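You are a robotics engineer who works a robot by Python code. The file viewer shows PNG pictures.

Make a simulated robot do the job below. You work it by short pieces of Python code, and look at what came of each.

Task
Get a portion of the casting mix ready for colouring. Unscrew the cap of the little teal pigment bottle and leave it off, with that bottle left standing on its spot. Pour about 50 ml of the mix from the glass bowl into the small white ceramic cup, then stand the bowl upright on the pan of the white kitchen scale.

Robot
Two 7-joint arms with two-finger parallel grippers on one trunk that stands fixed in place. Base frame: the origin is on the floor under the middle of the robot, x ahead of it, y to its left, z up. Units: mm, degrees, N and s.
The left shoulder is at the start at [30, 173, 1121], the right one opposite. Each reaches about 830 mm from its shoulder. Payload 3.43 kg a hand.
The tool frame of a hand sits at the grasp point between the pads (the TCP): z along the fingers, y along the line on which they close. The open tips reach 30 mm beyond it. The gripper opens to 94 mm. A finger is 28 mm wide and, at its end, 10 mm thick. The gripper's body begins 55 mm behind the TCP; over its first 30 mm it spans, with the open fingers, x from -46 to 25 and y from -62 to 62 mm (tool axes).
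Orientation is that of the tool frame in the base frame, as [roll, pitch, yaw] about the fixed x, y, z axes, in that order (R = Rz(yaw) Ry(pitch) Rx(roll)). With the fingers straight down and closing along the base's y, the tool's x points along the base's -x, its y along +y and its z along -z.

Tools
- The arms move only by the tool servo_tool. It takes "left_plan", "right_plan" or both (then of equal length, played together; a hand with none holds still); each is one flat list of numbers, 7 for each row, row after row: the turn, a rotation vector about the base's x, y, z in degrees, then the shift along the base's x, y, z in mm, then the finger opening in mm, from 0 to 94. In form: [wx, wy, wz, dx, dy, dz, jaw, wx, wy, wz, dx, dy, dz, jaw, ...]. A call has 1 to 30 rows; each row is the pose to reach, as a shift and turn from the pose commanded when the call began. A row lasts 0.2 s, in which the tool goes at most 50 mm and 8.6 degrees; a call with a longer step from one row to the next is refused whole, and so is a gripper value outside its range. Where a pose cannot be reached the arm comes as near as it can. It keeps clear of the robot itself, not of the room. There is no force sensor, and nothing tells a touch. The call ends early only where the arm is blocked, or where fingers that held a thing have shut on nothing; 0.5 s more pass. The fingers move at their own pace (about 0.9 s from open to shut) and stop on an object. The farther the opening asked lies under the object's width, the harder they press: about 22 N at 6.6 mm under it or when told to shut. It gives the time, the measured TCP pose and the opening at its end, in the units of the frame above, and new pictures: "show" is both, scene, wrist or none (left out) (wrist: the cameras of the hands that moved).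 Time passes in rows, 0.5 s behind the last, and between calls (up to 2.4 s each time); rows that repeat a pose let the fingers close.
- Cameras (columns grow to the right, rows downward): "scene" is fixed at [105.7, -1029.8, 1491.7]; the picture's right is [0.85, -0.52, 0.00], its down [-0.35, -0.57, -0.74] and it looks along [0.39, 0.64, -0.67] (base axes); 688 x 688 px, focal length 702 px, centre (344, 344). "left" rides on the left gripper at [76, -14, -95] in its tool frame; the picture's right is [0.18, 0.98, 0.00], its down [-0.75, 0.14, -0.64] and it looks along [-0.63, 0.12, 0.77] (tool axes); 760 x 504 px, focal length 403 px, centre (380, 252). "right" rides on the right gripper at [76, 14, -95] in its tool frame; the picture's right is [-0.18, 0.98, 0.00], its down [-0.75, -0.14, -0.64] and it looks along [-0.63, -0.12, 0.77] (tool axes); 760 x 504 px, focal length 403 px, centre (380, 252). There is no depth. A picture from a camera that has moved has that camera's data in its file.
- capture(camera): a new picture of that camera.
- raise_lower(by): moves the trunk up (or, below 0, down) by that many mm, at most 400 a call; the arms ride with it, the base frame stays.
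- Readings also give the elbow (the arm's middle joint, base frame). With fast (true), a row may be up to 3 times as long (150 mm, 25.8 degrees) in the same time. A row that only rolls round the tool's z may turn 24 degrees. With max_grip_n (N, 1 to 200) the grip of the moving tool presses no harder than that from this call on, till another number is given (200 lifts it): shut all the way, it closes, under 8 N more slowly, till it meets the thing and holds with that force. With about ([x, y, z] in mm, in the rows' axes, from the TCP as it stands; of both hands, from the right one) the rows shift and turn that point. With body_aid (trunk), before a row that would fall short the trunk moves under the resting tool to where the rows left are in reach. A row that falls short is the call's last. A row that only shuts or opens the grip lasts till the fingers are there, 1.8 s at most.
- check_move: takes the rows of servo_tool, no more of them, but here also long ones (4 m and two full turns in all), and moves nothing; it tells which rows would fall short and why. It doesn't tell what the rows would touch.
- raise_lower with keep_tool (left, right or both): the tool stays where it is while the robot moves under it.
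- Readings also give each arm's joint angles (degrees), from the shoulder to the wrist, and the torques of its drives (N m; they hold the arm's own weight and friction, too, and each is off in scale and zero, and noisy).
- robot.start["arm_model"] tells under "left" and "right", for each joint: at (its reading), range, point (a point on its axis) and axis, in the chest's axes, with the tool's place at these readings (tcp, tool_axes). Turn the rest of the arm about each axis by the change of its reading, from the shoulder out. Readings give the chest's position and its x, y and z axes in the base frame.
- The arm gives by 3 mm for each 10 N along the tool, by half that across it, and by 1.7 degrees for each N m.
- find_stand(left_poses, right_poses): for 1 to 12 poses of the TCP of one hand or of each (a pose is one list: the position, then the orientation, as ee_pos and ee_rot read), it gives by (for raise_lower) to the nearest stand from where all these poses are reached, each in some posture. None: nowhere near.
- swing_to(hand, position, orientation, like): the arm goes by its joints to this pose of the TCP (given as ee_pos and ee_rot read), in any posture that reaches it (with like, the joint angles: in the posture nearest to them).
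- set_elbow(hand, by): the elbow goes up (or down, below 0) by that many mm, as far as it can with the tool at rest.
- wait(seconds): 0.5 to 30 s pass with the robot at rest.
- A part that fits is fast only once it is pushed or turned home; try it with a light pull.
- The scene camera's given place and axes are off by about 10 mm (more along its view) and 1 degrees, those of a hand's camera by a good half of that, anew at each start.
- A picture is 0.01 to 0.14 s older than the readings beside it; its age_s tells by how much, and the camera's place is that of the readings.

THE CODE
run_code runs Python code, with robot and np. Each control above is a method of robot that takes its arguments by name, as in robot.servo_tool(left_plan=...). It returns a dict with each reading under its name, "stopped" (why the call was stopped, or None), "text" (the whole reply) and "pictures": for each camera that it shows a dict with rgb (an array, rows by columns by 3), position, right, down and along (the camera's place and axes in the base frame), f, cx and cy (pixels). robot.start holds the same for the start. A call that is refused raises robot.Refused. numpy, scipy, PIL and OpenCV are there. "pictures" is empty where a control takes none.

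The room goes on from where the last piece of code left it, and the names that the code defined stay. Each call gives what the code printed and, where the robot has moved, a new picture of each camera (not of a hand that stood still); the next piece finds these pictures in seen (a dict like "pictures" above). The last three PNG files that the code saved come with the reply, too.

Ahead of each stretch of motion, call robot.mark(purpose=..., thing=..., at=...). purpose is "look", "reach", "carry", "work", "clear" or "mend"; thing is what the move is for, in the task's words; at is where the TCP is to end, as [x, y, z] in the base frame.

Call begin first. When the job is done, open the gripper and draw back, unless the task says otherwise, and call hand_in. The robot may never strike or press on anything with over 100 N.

Request:
begin()

```text
The code runs in /workdir/runs/start0.
time_s: 0.0
left_ee_pos: [422.2, -76.2, 1130.4]
left_ee_rot: [180.0, 0.0, 180.0]
left_finger_gap: 94.3
left_joint angles: [-44.2, 37.8, -9.3, 82.8, -10.9, 72.2, 40.8]
left_joint torques: [-4.43, -12.7, -0.04, -6.19, 0.21, 0.13, -0.02]
left_elbow: [195.9, 107.5, 1393.3]
right_ee_pos: [147.7, -526.4, 1072.8]
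right_ee_rot: [-180.0, 0.0, -180.0]
right_finger_gap: 94.0
right_joint angles: [54.4, -5.1, -11.8, 112.8, -11.0, 54.2, -61.3]
right_joint torques: [-0.79, -8.57, 1.37, -5.42, -0.09, 0.04, 0.06]
right_elbow: [25.8, -292.3, 1424.3]
trunk travel left (down, up): [-238.0, 172.0]
chest position: [-0.0, -0.0, 1121.5]
chest axes: [[1.0, 0.0002, 0.0], [-0.0002, 1.0, 0.0], [0.0, 0.0, 1.0]]
at 0 s; pictures: scene, right, left
```

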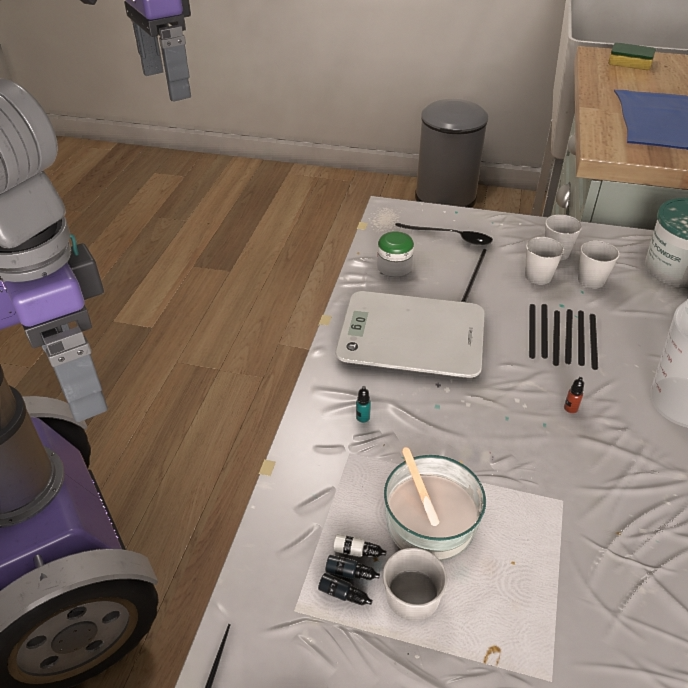

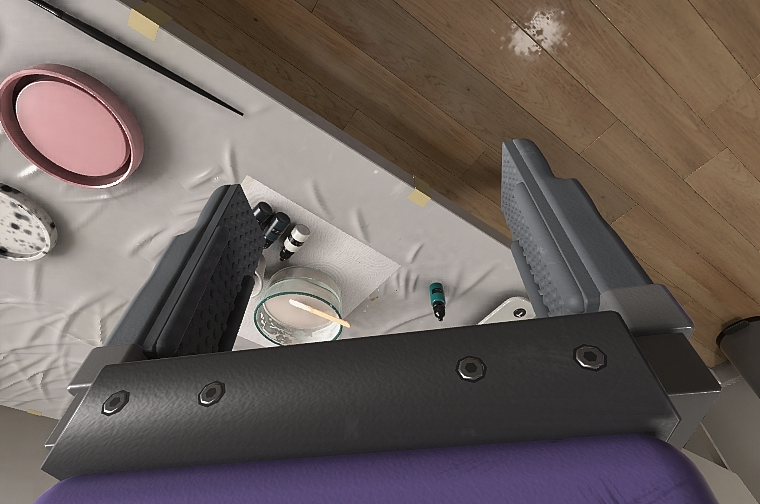

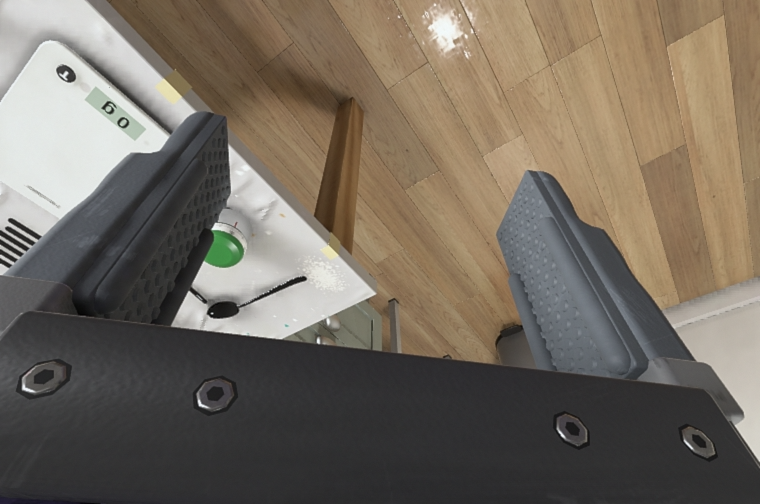

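```python
import json
from PIL import Image
print(robot.start.keys())
for k,v in robot.start.items():
    if k not in('pictures','text'): print(k,v)
for c,p in robot.start['pictures'].items():
    print(c,{k:v for k,v in p.items() if k!='rgb'})
P0=robot.start['pictures']
def crop(p,box,s,name):
    im=Image.fromarray(p['rgb'] if isinstance(p,dict) else p).crop(box)
    im=im.resize((int(im.width*s),int(im.height*s)),Image.BICUBIC); im.save(name)
crop(P0['scene'],(300,370,520,640),4,'a.png')
crop(P0['right'],(220,170,480,360),4,'b.png')
import time
```

```text
dict_keys(['stopped', 'text', 'time_s', 'left_ee_pos', 'left_ee_rot', 'left_finger_gap', 'left_joint angles', 'left_joint torques', 'left_elbow', 'right_ee_pos', 'right_ee_rot', 'right_finger_gap', 'right_joint angles', 'right_joint torques', 'right_elbow', 'trunk travel left (down, up)', 'chest position', 'chest axes', 'pictures', 'arm_model'])
stopped None
time_s 0.0
left_ee_pos [422.2, -76.2, 1130.4]
left_ee_rot [180.0, 0.0, 180.0]
left_finger_gap 94.3
left_joint angles [-44.2, 37.8, -9.3, 82.8, -10.9, 72.2, 40.8]
left_joint torques [-4.43, -12.7, -0.04, -6.19, 0.21, 0.13, -0.02]
left_elbow [195.9, 107.5, 1393.3]
right_ee_pos [147.7, -526.4, 1072.8]
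right_ee_rot [-180.0, 0.0, -180.0]
right_finger_gap 94.0
right_joint angles [54.4, -5.1, -11.8, 112.8, -11.0, 54.2, -61.3]
right_joint torques [-0.79, -8.57, 1.37, -5.42, -0.09, 0.04, 0.06]
right_elbow [25.8, -292.3, 1424.3]
trunk travel left (down, up) [-238.0, 172.0]
chest position [-0.0, -0.0, 1121.5]
chest axes [[1.0, 0.0002, 0.0], [-0.0002, 1.0, 0.0], [0.0, 0.0, 1.0]]
arm_model {'left': {'at': [-44.2, 37.79, -9.25, 82.8, -10.93, 72.15, 40.76], 'range': [[-129.0, 129.0], [-84.0, 118.0], [-147.0, 147.0], [2.0, 147.0], [-164.0, 164.0], [-115.0, 115.0], [-172.0, 172.0]], 'point': [[30.0, 119.2, -148.5], [30.0, 173.4, 0.0], [72.5, 160.8, 86.0], [195.5, 109.8, 271.6], [276.6, 48.7, 275.6], [422.6, -77.0, 213.6], [422.6, -77.0, 143.6]], 'axis': [[0.0, 0.3429, 0.9394], [0.6971, 0.6735, -0.2459], [-0.4394, 0.1303, -0.8888], [0.597, 0.7817, -0.1805], [-0.7211, 0.6214, 0.3065], [0.6528, 0.7575, 0.0], [0.0, 0.0, 1.0]], 'slides': [False, False, False, False, False, False, False], 'tcp': [422.6, -77.0, 8.6], 'tool_axes': [[-1.0, -0.0001, 0.0], [-0.0001, 1.0, 0.0], [0.0, 0.0, -1.0]]}, 'right': {'at': [54.42, -5.07, -11.85, 112.75, -11.04, 54.2, -61.34], 'range': [[-129.0, 129.0], [-84.0, 118.0], [-147.0, 147.0], [2.0, 147.0], [-164.0, 164.0], [-115.0, 115.0], [-172.0, 172.0]], 'point': [[30.0, -119.2, -148.5], [30.0, -173.4, 0.0], [25.0, -199.9, 92.9], [27.6, -293.2, 301.4], [68.5, -382.2, 274.0], [147.2, -526.2, 155.6], [147.2, -526.2, 85.6]], 'axis': [[0.0, 0.3429, -0.9394], [0.8133, 0.5465, 0.1995], [-0.0515, -0.274, 0.9604], [0.915, 0.3724, 0.1553], [0.389, -0.7117, -0.585], [0.8775, 0.4796, 0.0], [0.0, 0.0, -1.0]], 'slides': [False, False, False, False, False, False, False], 'tcp': [147.2, -526.2, -49.4], 'tool_axes': [[-1.0, 0.0, 0.0], [0.0, 1.0, 0.0], [0.0, 0.0, -1.0]]}}
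scene {'position': array([  105.7, -1029.8,  1491.7]), 'right': array([ 0.8548, -0.5189,  0.    ]), 'down': array([-0.3471, -0.5718, -0.7434]), 'along': array([ 0.3857,  0.6355, -0.6689]), 'f': 702.4, 'cx': 344.0, 'cy': 344.0, 'age_s': 0.113}
right {'position': array([  71.4, -511.6, 1167.3]), 'right': array([0.1849, 0.9827, 0.0017]), 'down': array([ 0.753 , -0.1428,  0.6423]), 'along': array([ 0.6314, -0.1176, -0.7665]), 'f': 403.0, 'cx': 380.0, 'cy': 252.0, 'age_s': 0.122}
left {'position': array([ 346. ,  -91.9, 1226. ]), 'right': array([-0.1841,  0.9829, -0.0013]), 'down': array([0.7532, 0.142 , 0.6422]), 'along': array([ 0.6314,  0.1173, -0.7665]), 'f': 403.0, 'cx': 380.0, 'cy': 252.0, 'age_s': 0.114}
at 0 s; pictures: a.png, b.png
```

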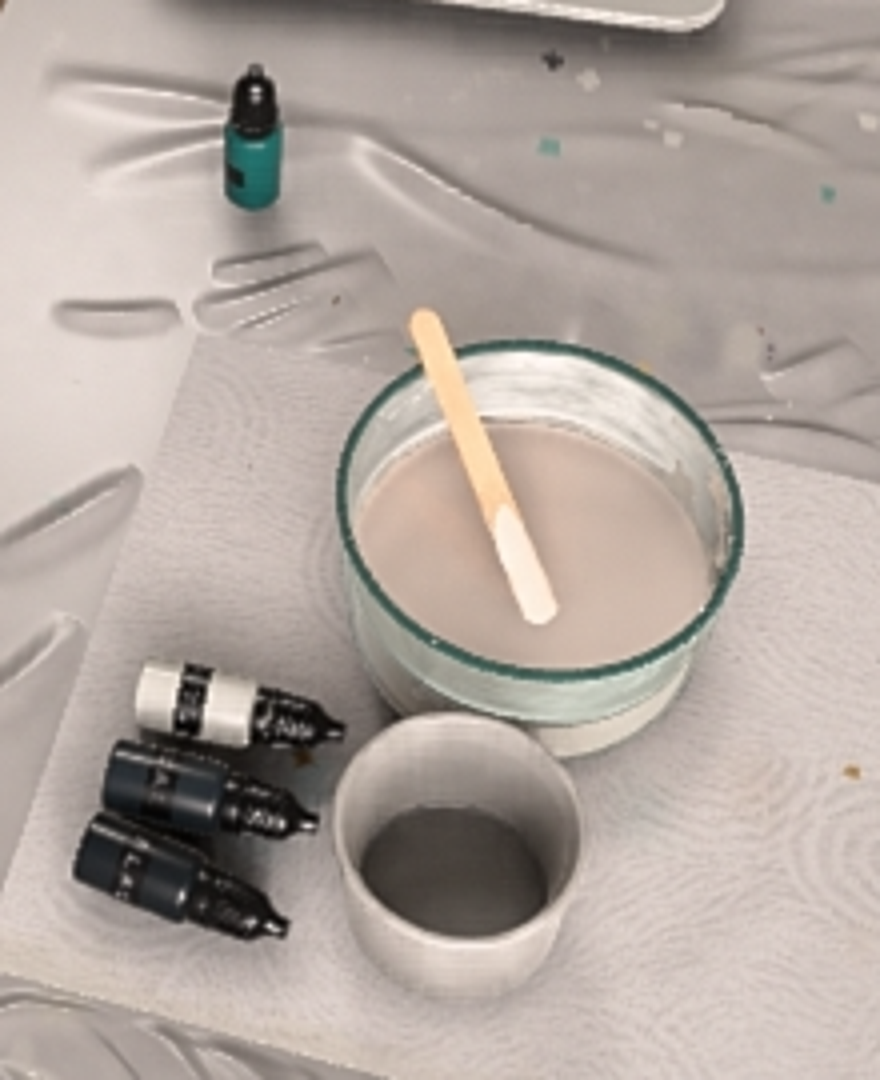

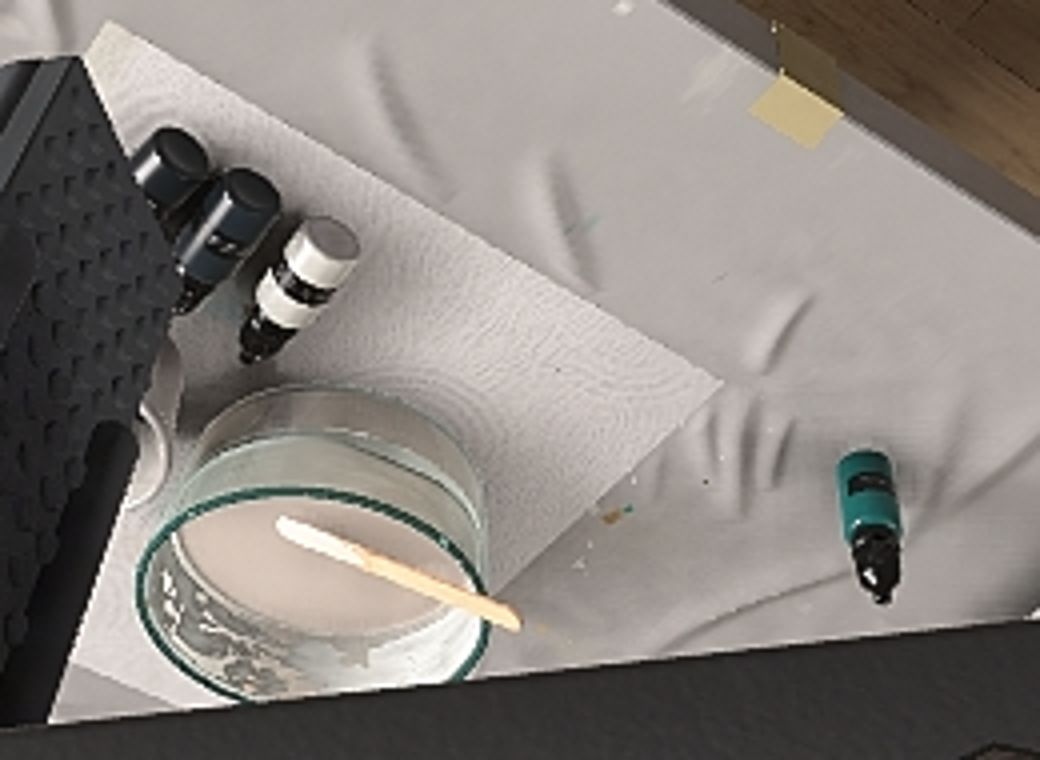

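```python
from scipy.spatial.transform import Rotation as Rot
np.set_printoptions(precision=1,suppress=True,linewidth=160)
def ray(p,u,v):
    d=np.array(p['along'])+(u-p['cx'])/p['f']*np.array(p['right'])+(v-p['cy'])/p['f']*np.array(p['down'])
    return np.array(p['position'],float),d/np.linalg.norm(d)
def proj(p,X):
    d=np.array(X,float)-p['position']
    z=d@p['along']
    return np.stack([p['cx']+p['f']*(d@p['right'])/z,p['cy']+p['f']*(d@p['down'])/z],-1)
def tri(*obs):
    A=np.zeros((3,3));b=np.zeros(3);R=[]
    for p,u,v in obs:
        o,d=ray(p,u,v);M=np.eye(3)-np.outer(d,d);A+=M;b+=M@o;R.append((o,M))
    X=np.linalg.solve(A,b)
    return X,np.array([np.linalg.norm(M@(X-o)) for o,M in R])
def onz(p,u,v,z):
    o,d=ray(p,u,v);return o+d*(z-o[2])/d[2]
S,Rr,L=P0['scene'],P0['right'],P0['left']
sa=lambda x,y:(300+x/4,370+y/4)
rb=lambda x,y:(220+x/4,170+y/4)
print('tip',tri((S,*sa(255,68)),(Rr,*rb(883,600))))
print('towel c1',tri((S,*sa(197,336)),(Rr,*rb(722,381))))
print('towel c2',tri((S,295,611),(Rr,*rb(108,20))))
print('stick top',tri((S,*sa(423,311)),(Rr,*rb(522,622))))
print('stick low',tri((S,*sa(541,622)),(Rr,*rb(277,522))))
print('tape',tri((S,268,467),(Rr,*rb(797,110))))
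print('scale button',tri((S,352,346),(Rr,520,313),(L,66,75)))
print('table corner',tri((S,370,196),(L,376,293)))
print('green',tri((S,396,241),(L,224,249)))
caps=[robot.capture(camera='scene') for i in range(6)]
print(caps[0].keys())
Savg=np.mean([c['pictures']['scene']['rgb'] for c in caps],0).astype(np.uint8)
crop(Savg,(330,370,400,440),12,'a.png')
crop(Savg,(370,435,500,630),6,'b.png')
crop(Savg,(320,270,520,400),5,'c.png')
```

```text
tip (array([ 451.4, -507.5,  852. ]), array([2.3, 2.3]))
towel c1 (array([ 405.9, -547.8,  793.1]), array([0.3, 0.3]))
towel c2 (array([ 252.6, -690.7,  783.7]), array([2.5, 2.5]))
stick top (array([ 440.6, -615.9,  851.9]), array([1.7, 1.7]))
stick low (array([ 427.5, -696.9,  808.1]), array([1.3, 1.3]))
tape (array([ 309.4, -513.1,  794.7]), array([1., 1.]))
scale button (array([ 521.4, -387.7,  796.3]), array([10.8, 11.4,  7.9]))
table corner (array([782.6, -16.5, 789.8]), array([3.5, 3.5]))
green (array([ 697.8, -226.1,  832.8]), array([2.8, 2.8]))
dict_keys(['stopped', 'text', 'taken', 'pictures'])
at 0 s; pictures: a.png, b.png, c.png
```

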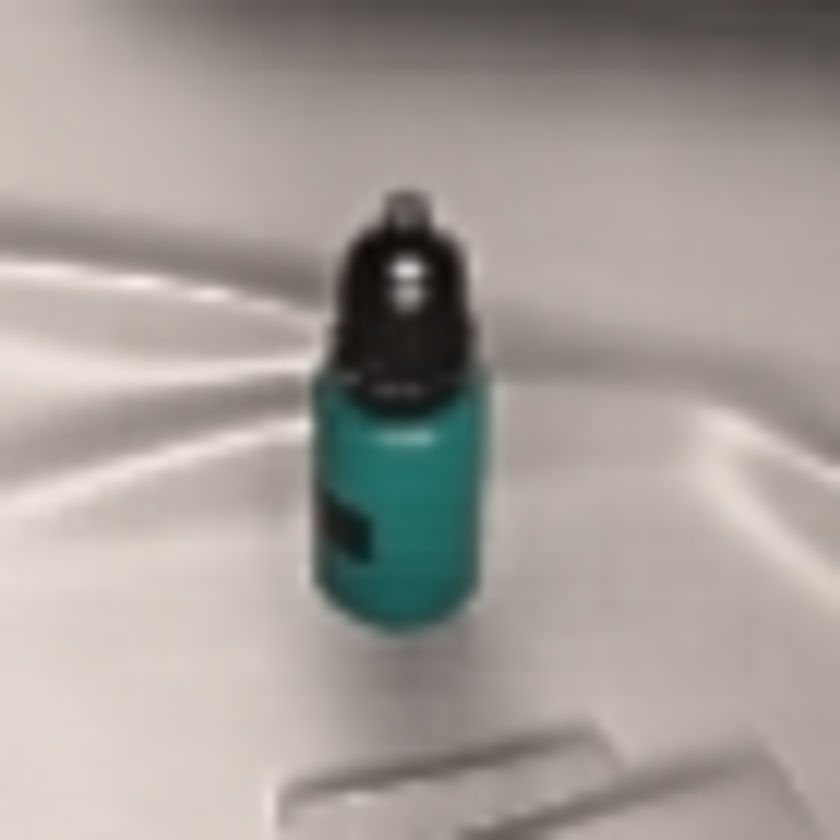

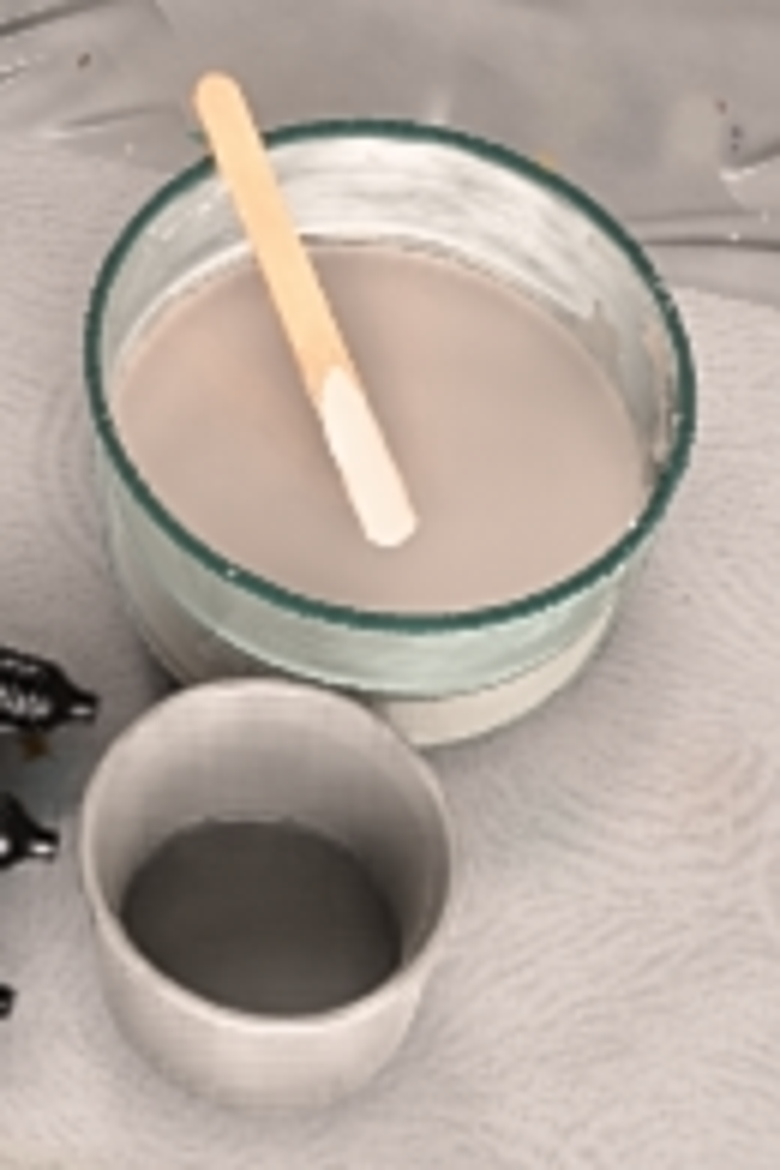

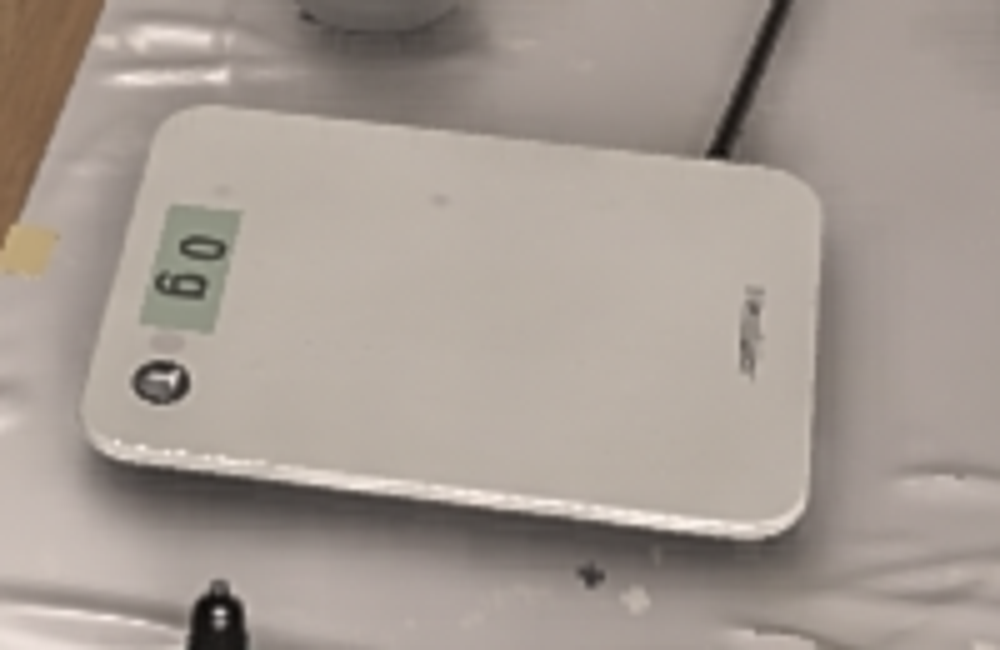

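```python
from PIL import ImageDraw
def Rrpy(r): return Rot.from_euler('xyz',r,degrees=True).as_matrix()
def cropd(p,box,s,name,polys=(),pts=(),rgb=None):
    im=Image.fromarray(p['rgb'] if rgb is None else rgb).crop(box)
    im=im.resize((int(im.width*s),int(im.height*s)),Image.BICUBIC);d=ImageDraw.Draw(im)
    for k,pl in enumerate(polys):
        uv=(proj(p,pl)-box[:2])*s
        d.line([tuple(x) for x in uv],fill=['red','lime','blue','yellow','cyan','magenta'][k%6],width=1)
    for q in pts:
        u,v=(proj(p,q)-box[:2])*s; d.ellipse((u-2,v-2,u+2,v+2),fill='red')
    if name: im.save(name)
    return im
def boxl(x0,x1,y0,y1,z0,z1):
    return np.array([[x0,y0,z0],[x1,y0,z0],[x1,y1,z0],[x0,y1,z0],[x0,y0,z0],[x0,y0,z1],[x1,y0,z1],[x1,y0,z0],[x1,y0,z1],[x1,y1,z1],[x1,y1,z0],[x1,y1,z1],[x0,y1,z1],[x0,y1,z0],[x0,y1,z1],[x0,y0,z1]],float)
def grip_polys(pos,R,g):
    return [b@R.T+pos for b in (boxl(-14,14,g/2,g/2+10,-55,30),boxl(-14,14,-g/2-10,-g/2,-55,30),boxl(-46,25,-62,62,-85,-55))]
st=robot.start
gl=grip_polys(np.array(st['left_ee_pos']),Rrpy(st['left_ee_rot']),94);gr=grip_polys(np.array(st['right_ee_pos']),Rrpy(st['right_ee_rot']),94)
cropd(S,(0,200,150,440),5,'a.png',gr,rgb=Savg)
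cropd(S,(90,0,220,120),7,'b.png',gl,rgb=Savg)
cropd(Rr,(0,0,760,504),1.7,'c.png',gr)
```

```text
at 0 s; pictures: a.png, b.png, c.png
```

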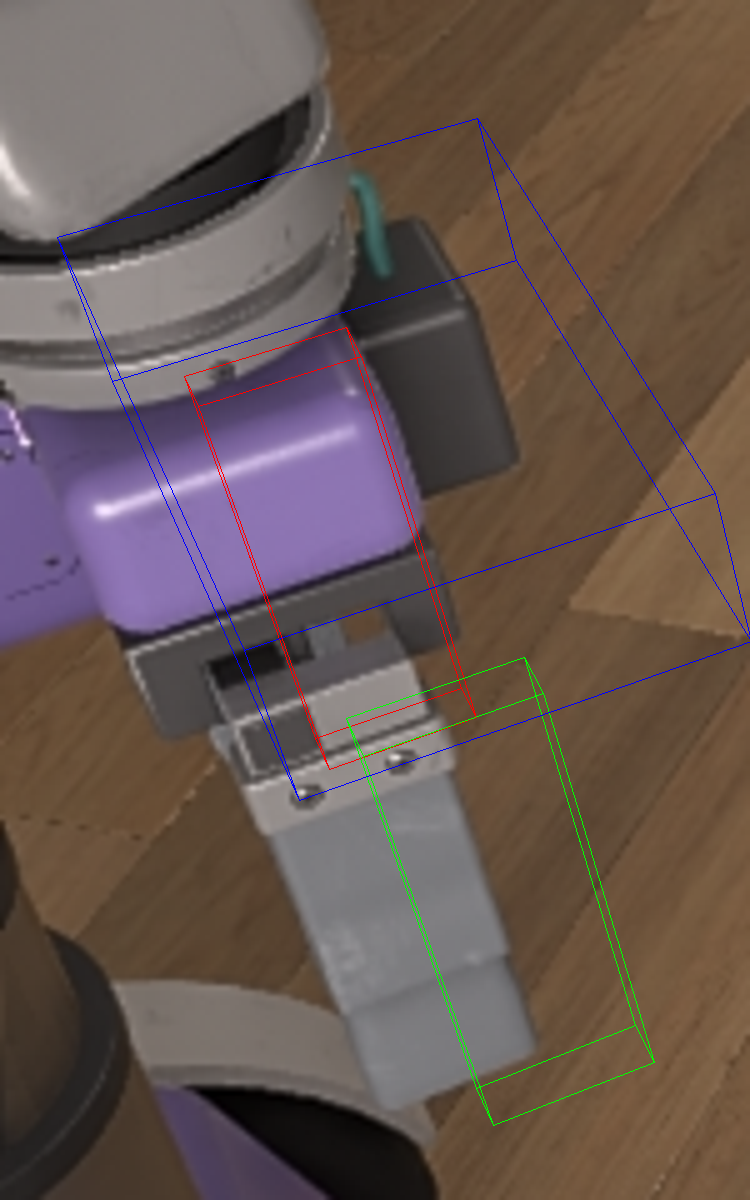

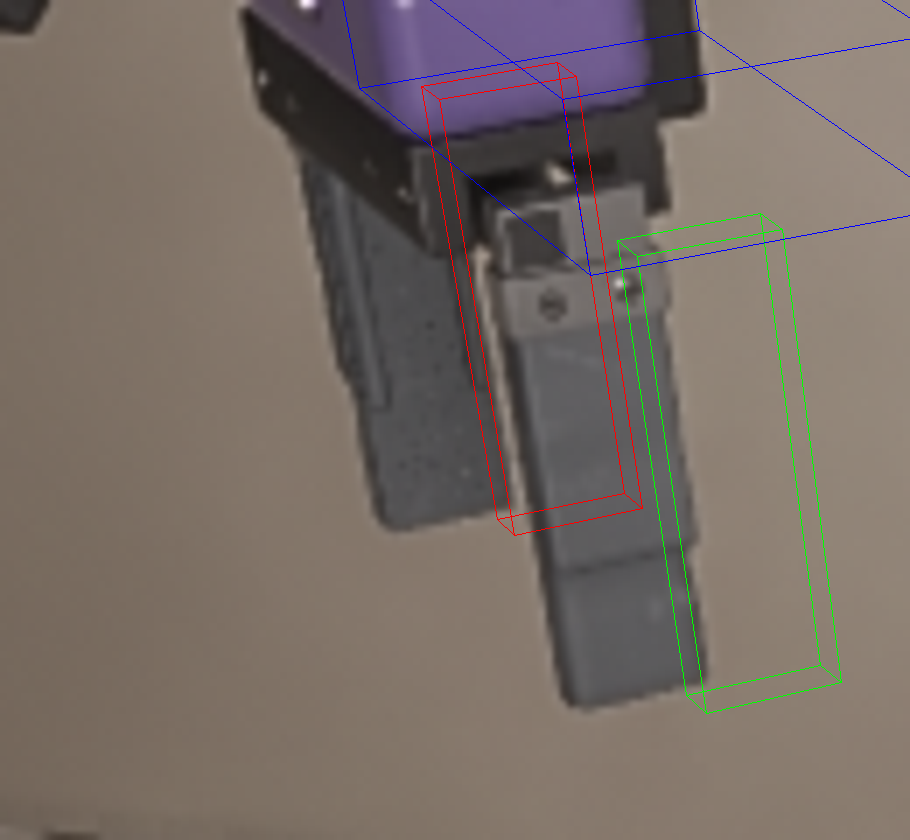

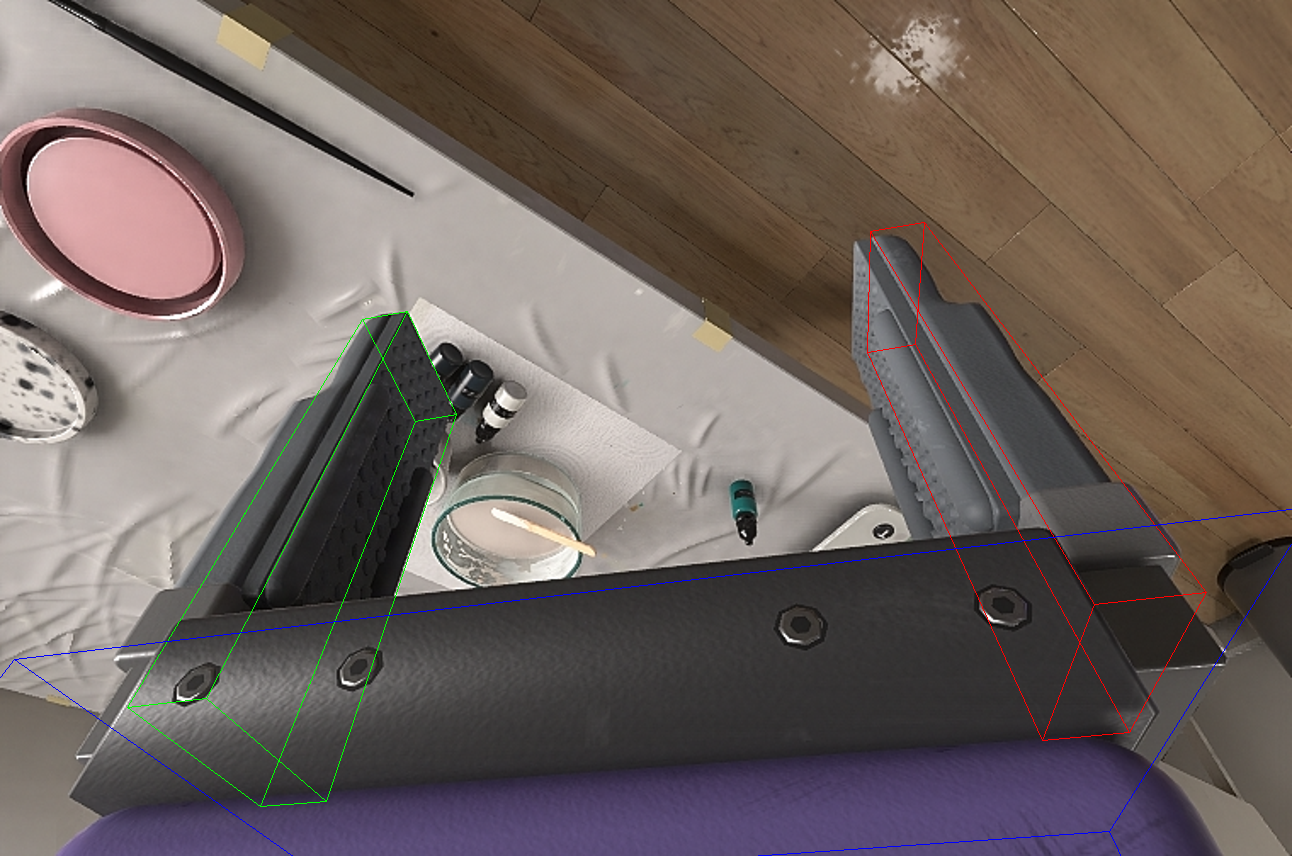

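```python
def avgcap(cam,n=5):
    cs=[robot.capture(camera=cam)['pictures'][cam] for i in range(n)]
    p=dict(cs[-1]);p['rgb']=np.mean([c['rgb'] for c in cs],0).round().astype(np.uint8);return p
S0=dict(S);S0['rgb']=Savg;R0=avgcap('right');L0=avgcap('left')
def tiles(items,name,r=12,s=10,cols=5):
    # items: (pic,u,v); u,v in continuous px coordinates (pixel edge = integer)
    W=2*r*s;rows=(len(items)+cols-1)//cols
    out=Image.new('RGB',(cols*(W+4),rows*(W+4)),'white')
    for i,(p,u,v) in enumerate(items):
        im=Image.fromarray(p['rgb']).transform((W,W),Image.EXTENT,(u-r,v-r,u+r,v+r),Image.BICUBIC)
        d=ImageDraw.Draw(im);c=W/2
        for a,b in((4,12),(-12,-4)):
            d.line((c+a,c,c+b,c),fill='red');d.line((c,c+a,c,c+b),fill='red')
        d.text((2,2),f'{i}: {u:.1f},{v:.1f}',fill='blue')
        out.paste(im,((i%cols)*(W+4),(i//cols)*(W+4)))
    out.save(name)
cropd(L0,(0,0,420,360),3,'a.png',gl)
cropd(S0,(300,180,520,400),5,'b.png')
tiles([(S0,349,454),(S0,295,611),(S0,229,625),(S0,268,467),(S0,363.9,387),
       (R0,400.5,265),(R0,247,175),(R0,243,114.5),(R0,419,197),(R0,440.7,320),
       (S0,352,346.4),(S0,325,320),(S0,362,226),(S0,370,196),(S0,396,225),
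       (L0,66,75),(L0,168,92),(L0,328,251),(L0,376,293),(L0,306,278),(R0,520,313)],'c.png')
```

```text
at 0 s; pictures: a.png, b.png, c.png
```

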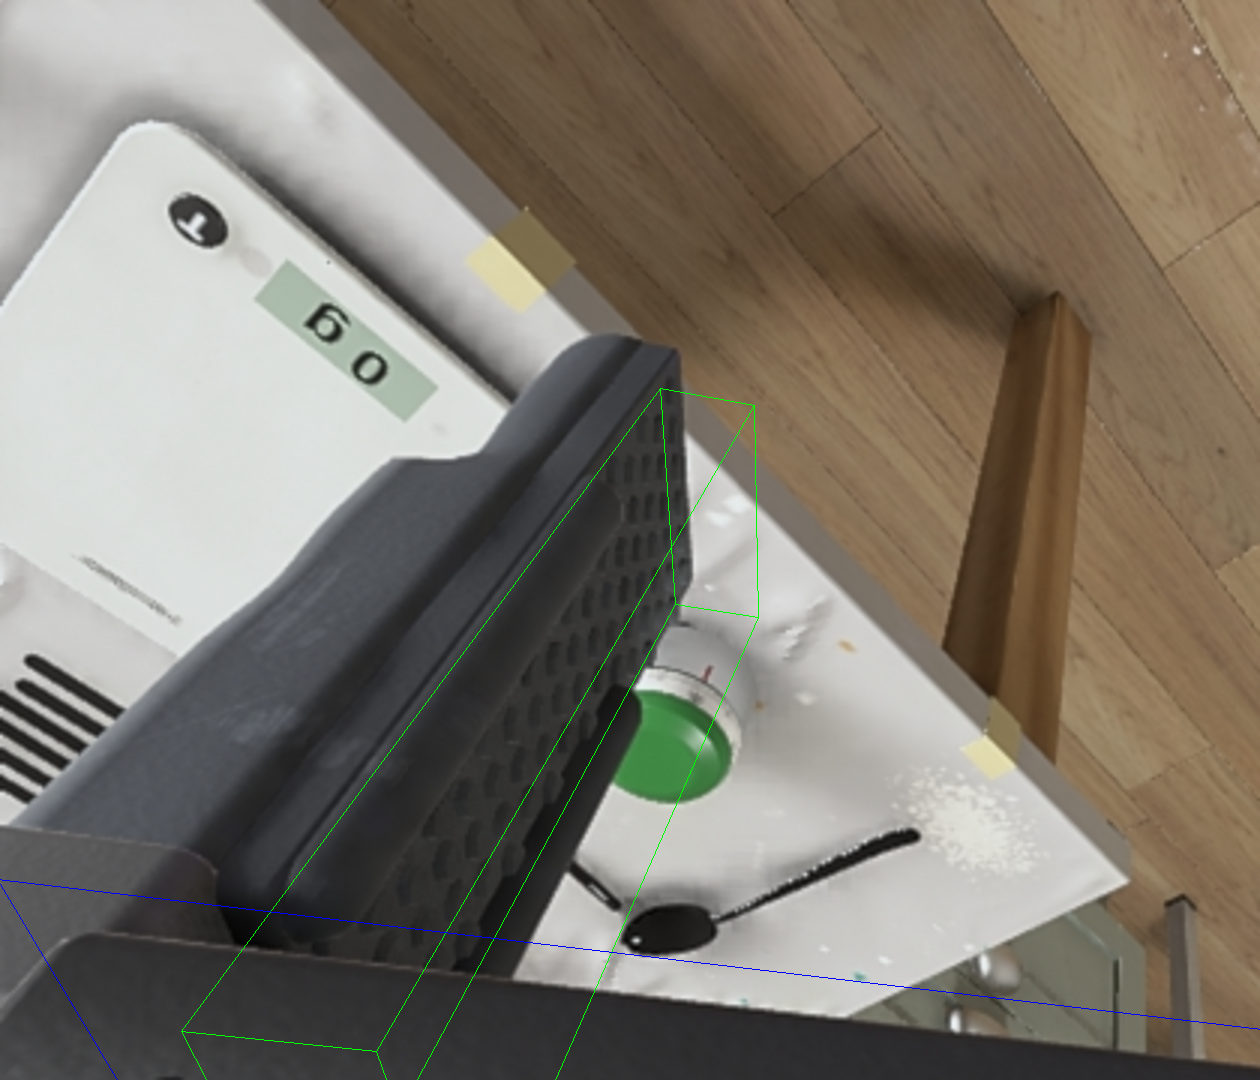

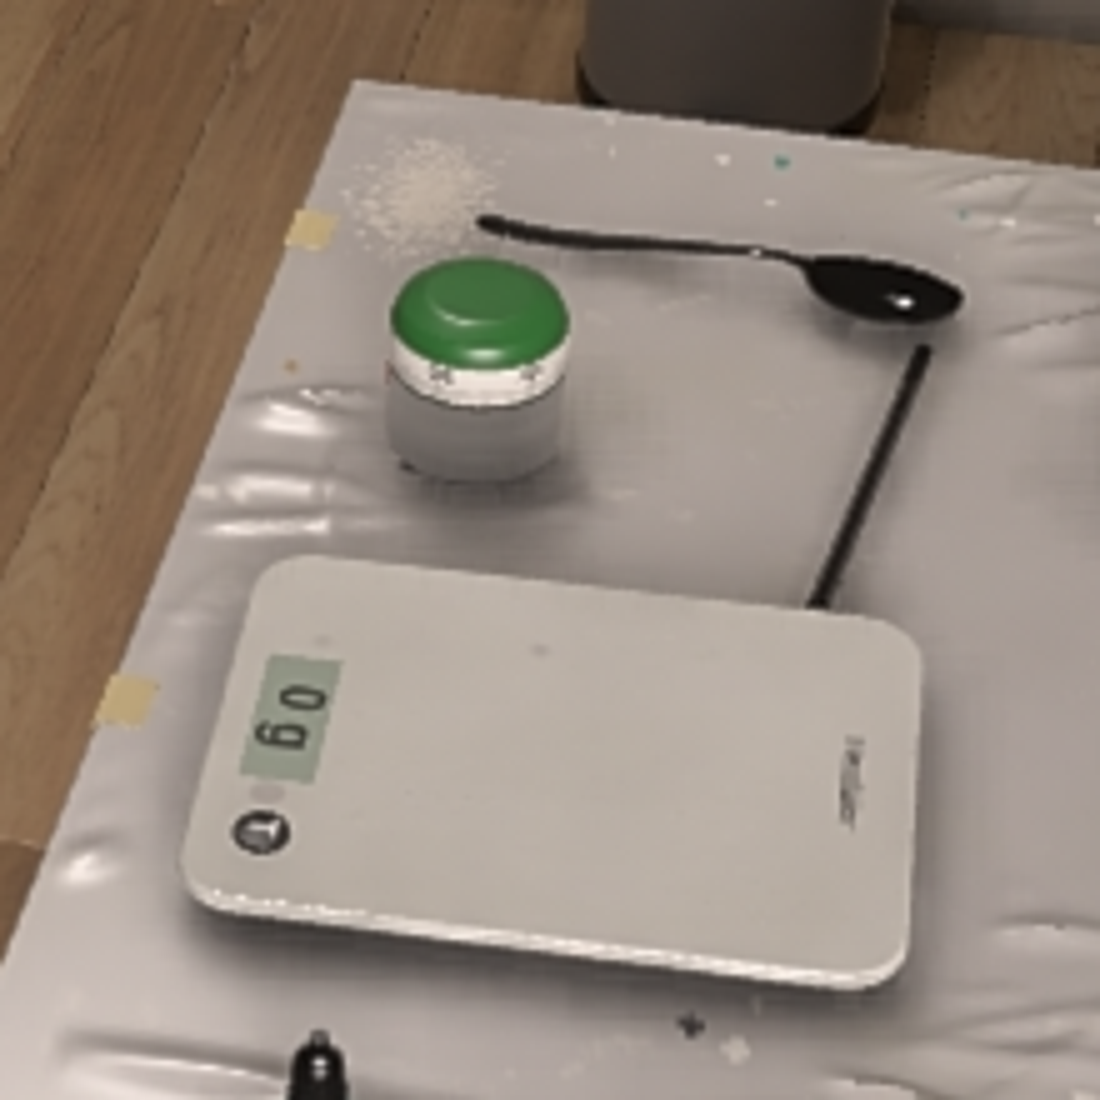

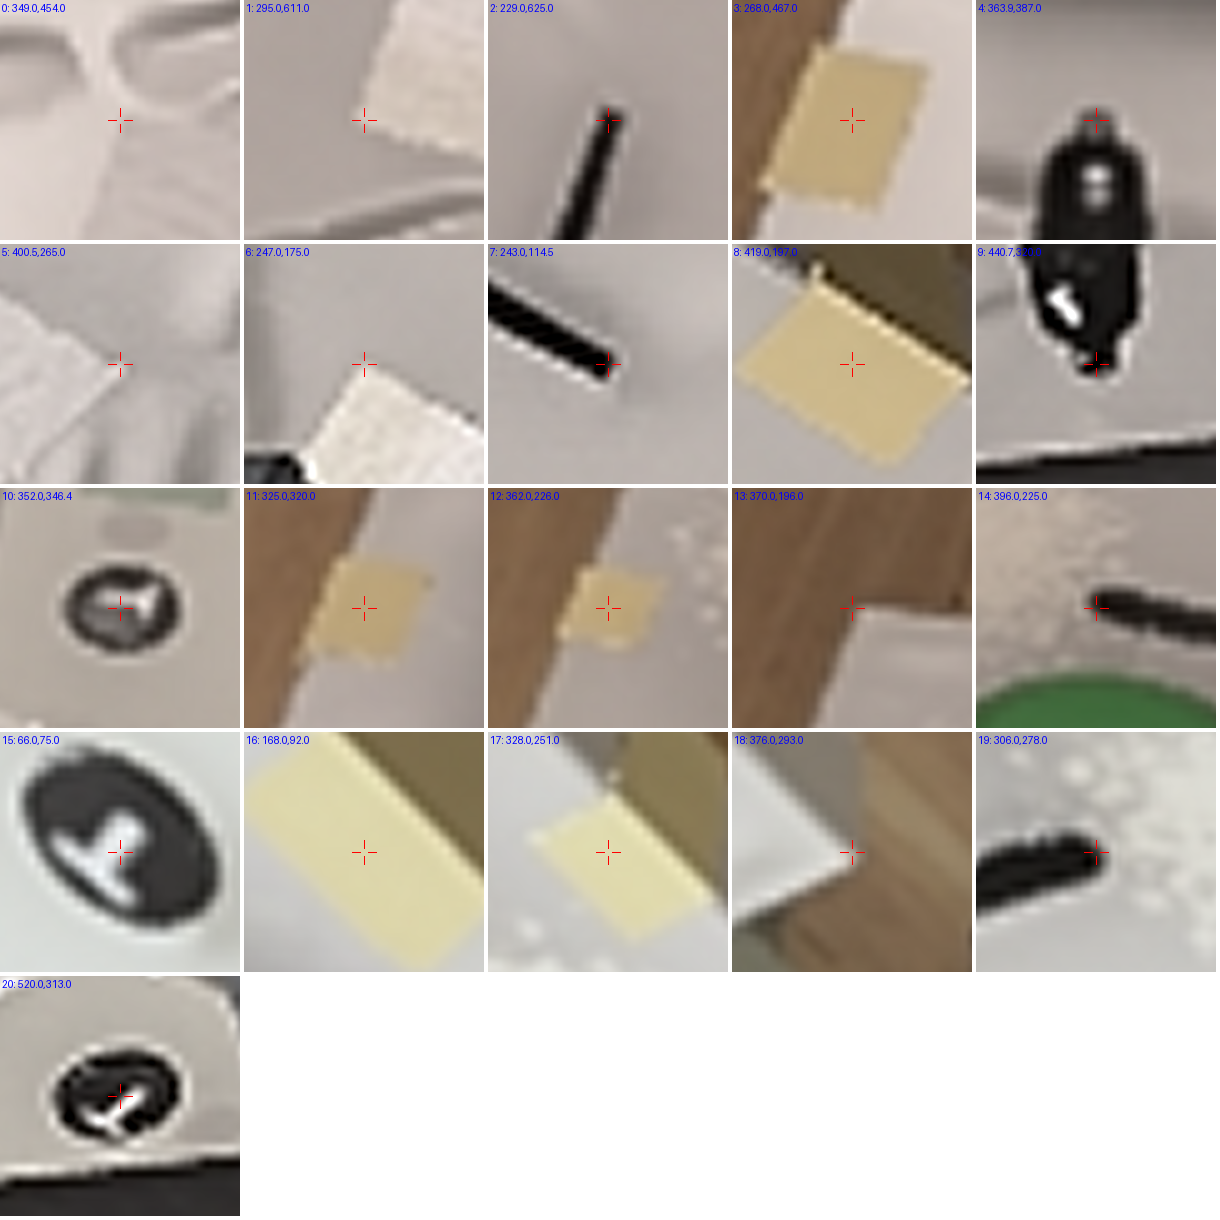

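```python
tiles([(R0,116,402),(R0,211,394),(R0,471,368),(R0,590,357),(R0,620,312),
       (L0,44,378),(L0,215,395),(L0,572,430),(L0,698,441),(L0,24,312),
       (R0,240,184),(R0,267,243),(R0,503,141),(R0,501,208),(R0,108,365),
       (L0,226,116),(L0,231,194),(L0,527,170),(L0,497,234),(L0,707,391)],'a.png',r=20,s=6)
tiles([(S0,78,421),(S0,107,410),(S0,172,101),(S0,191,97),(S0,145,75.5),(S0,162,73),(S0,61.4,359.4),(S0,80,352.4),(S0,169,43.4),(S0,179.3,41.3)],'b.png')
```

```text
at 0 s; pictures: a.png, b.png
```

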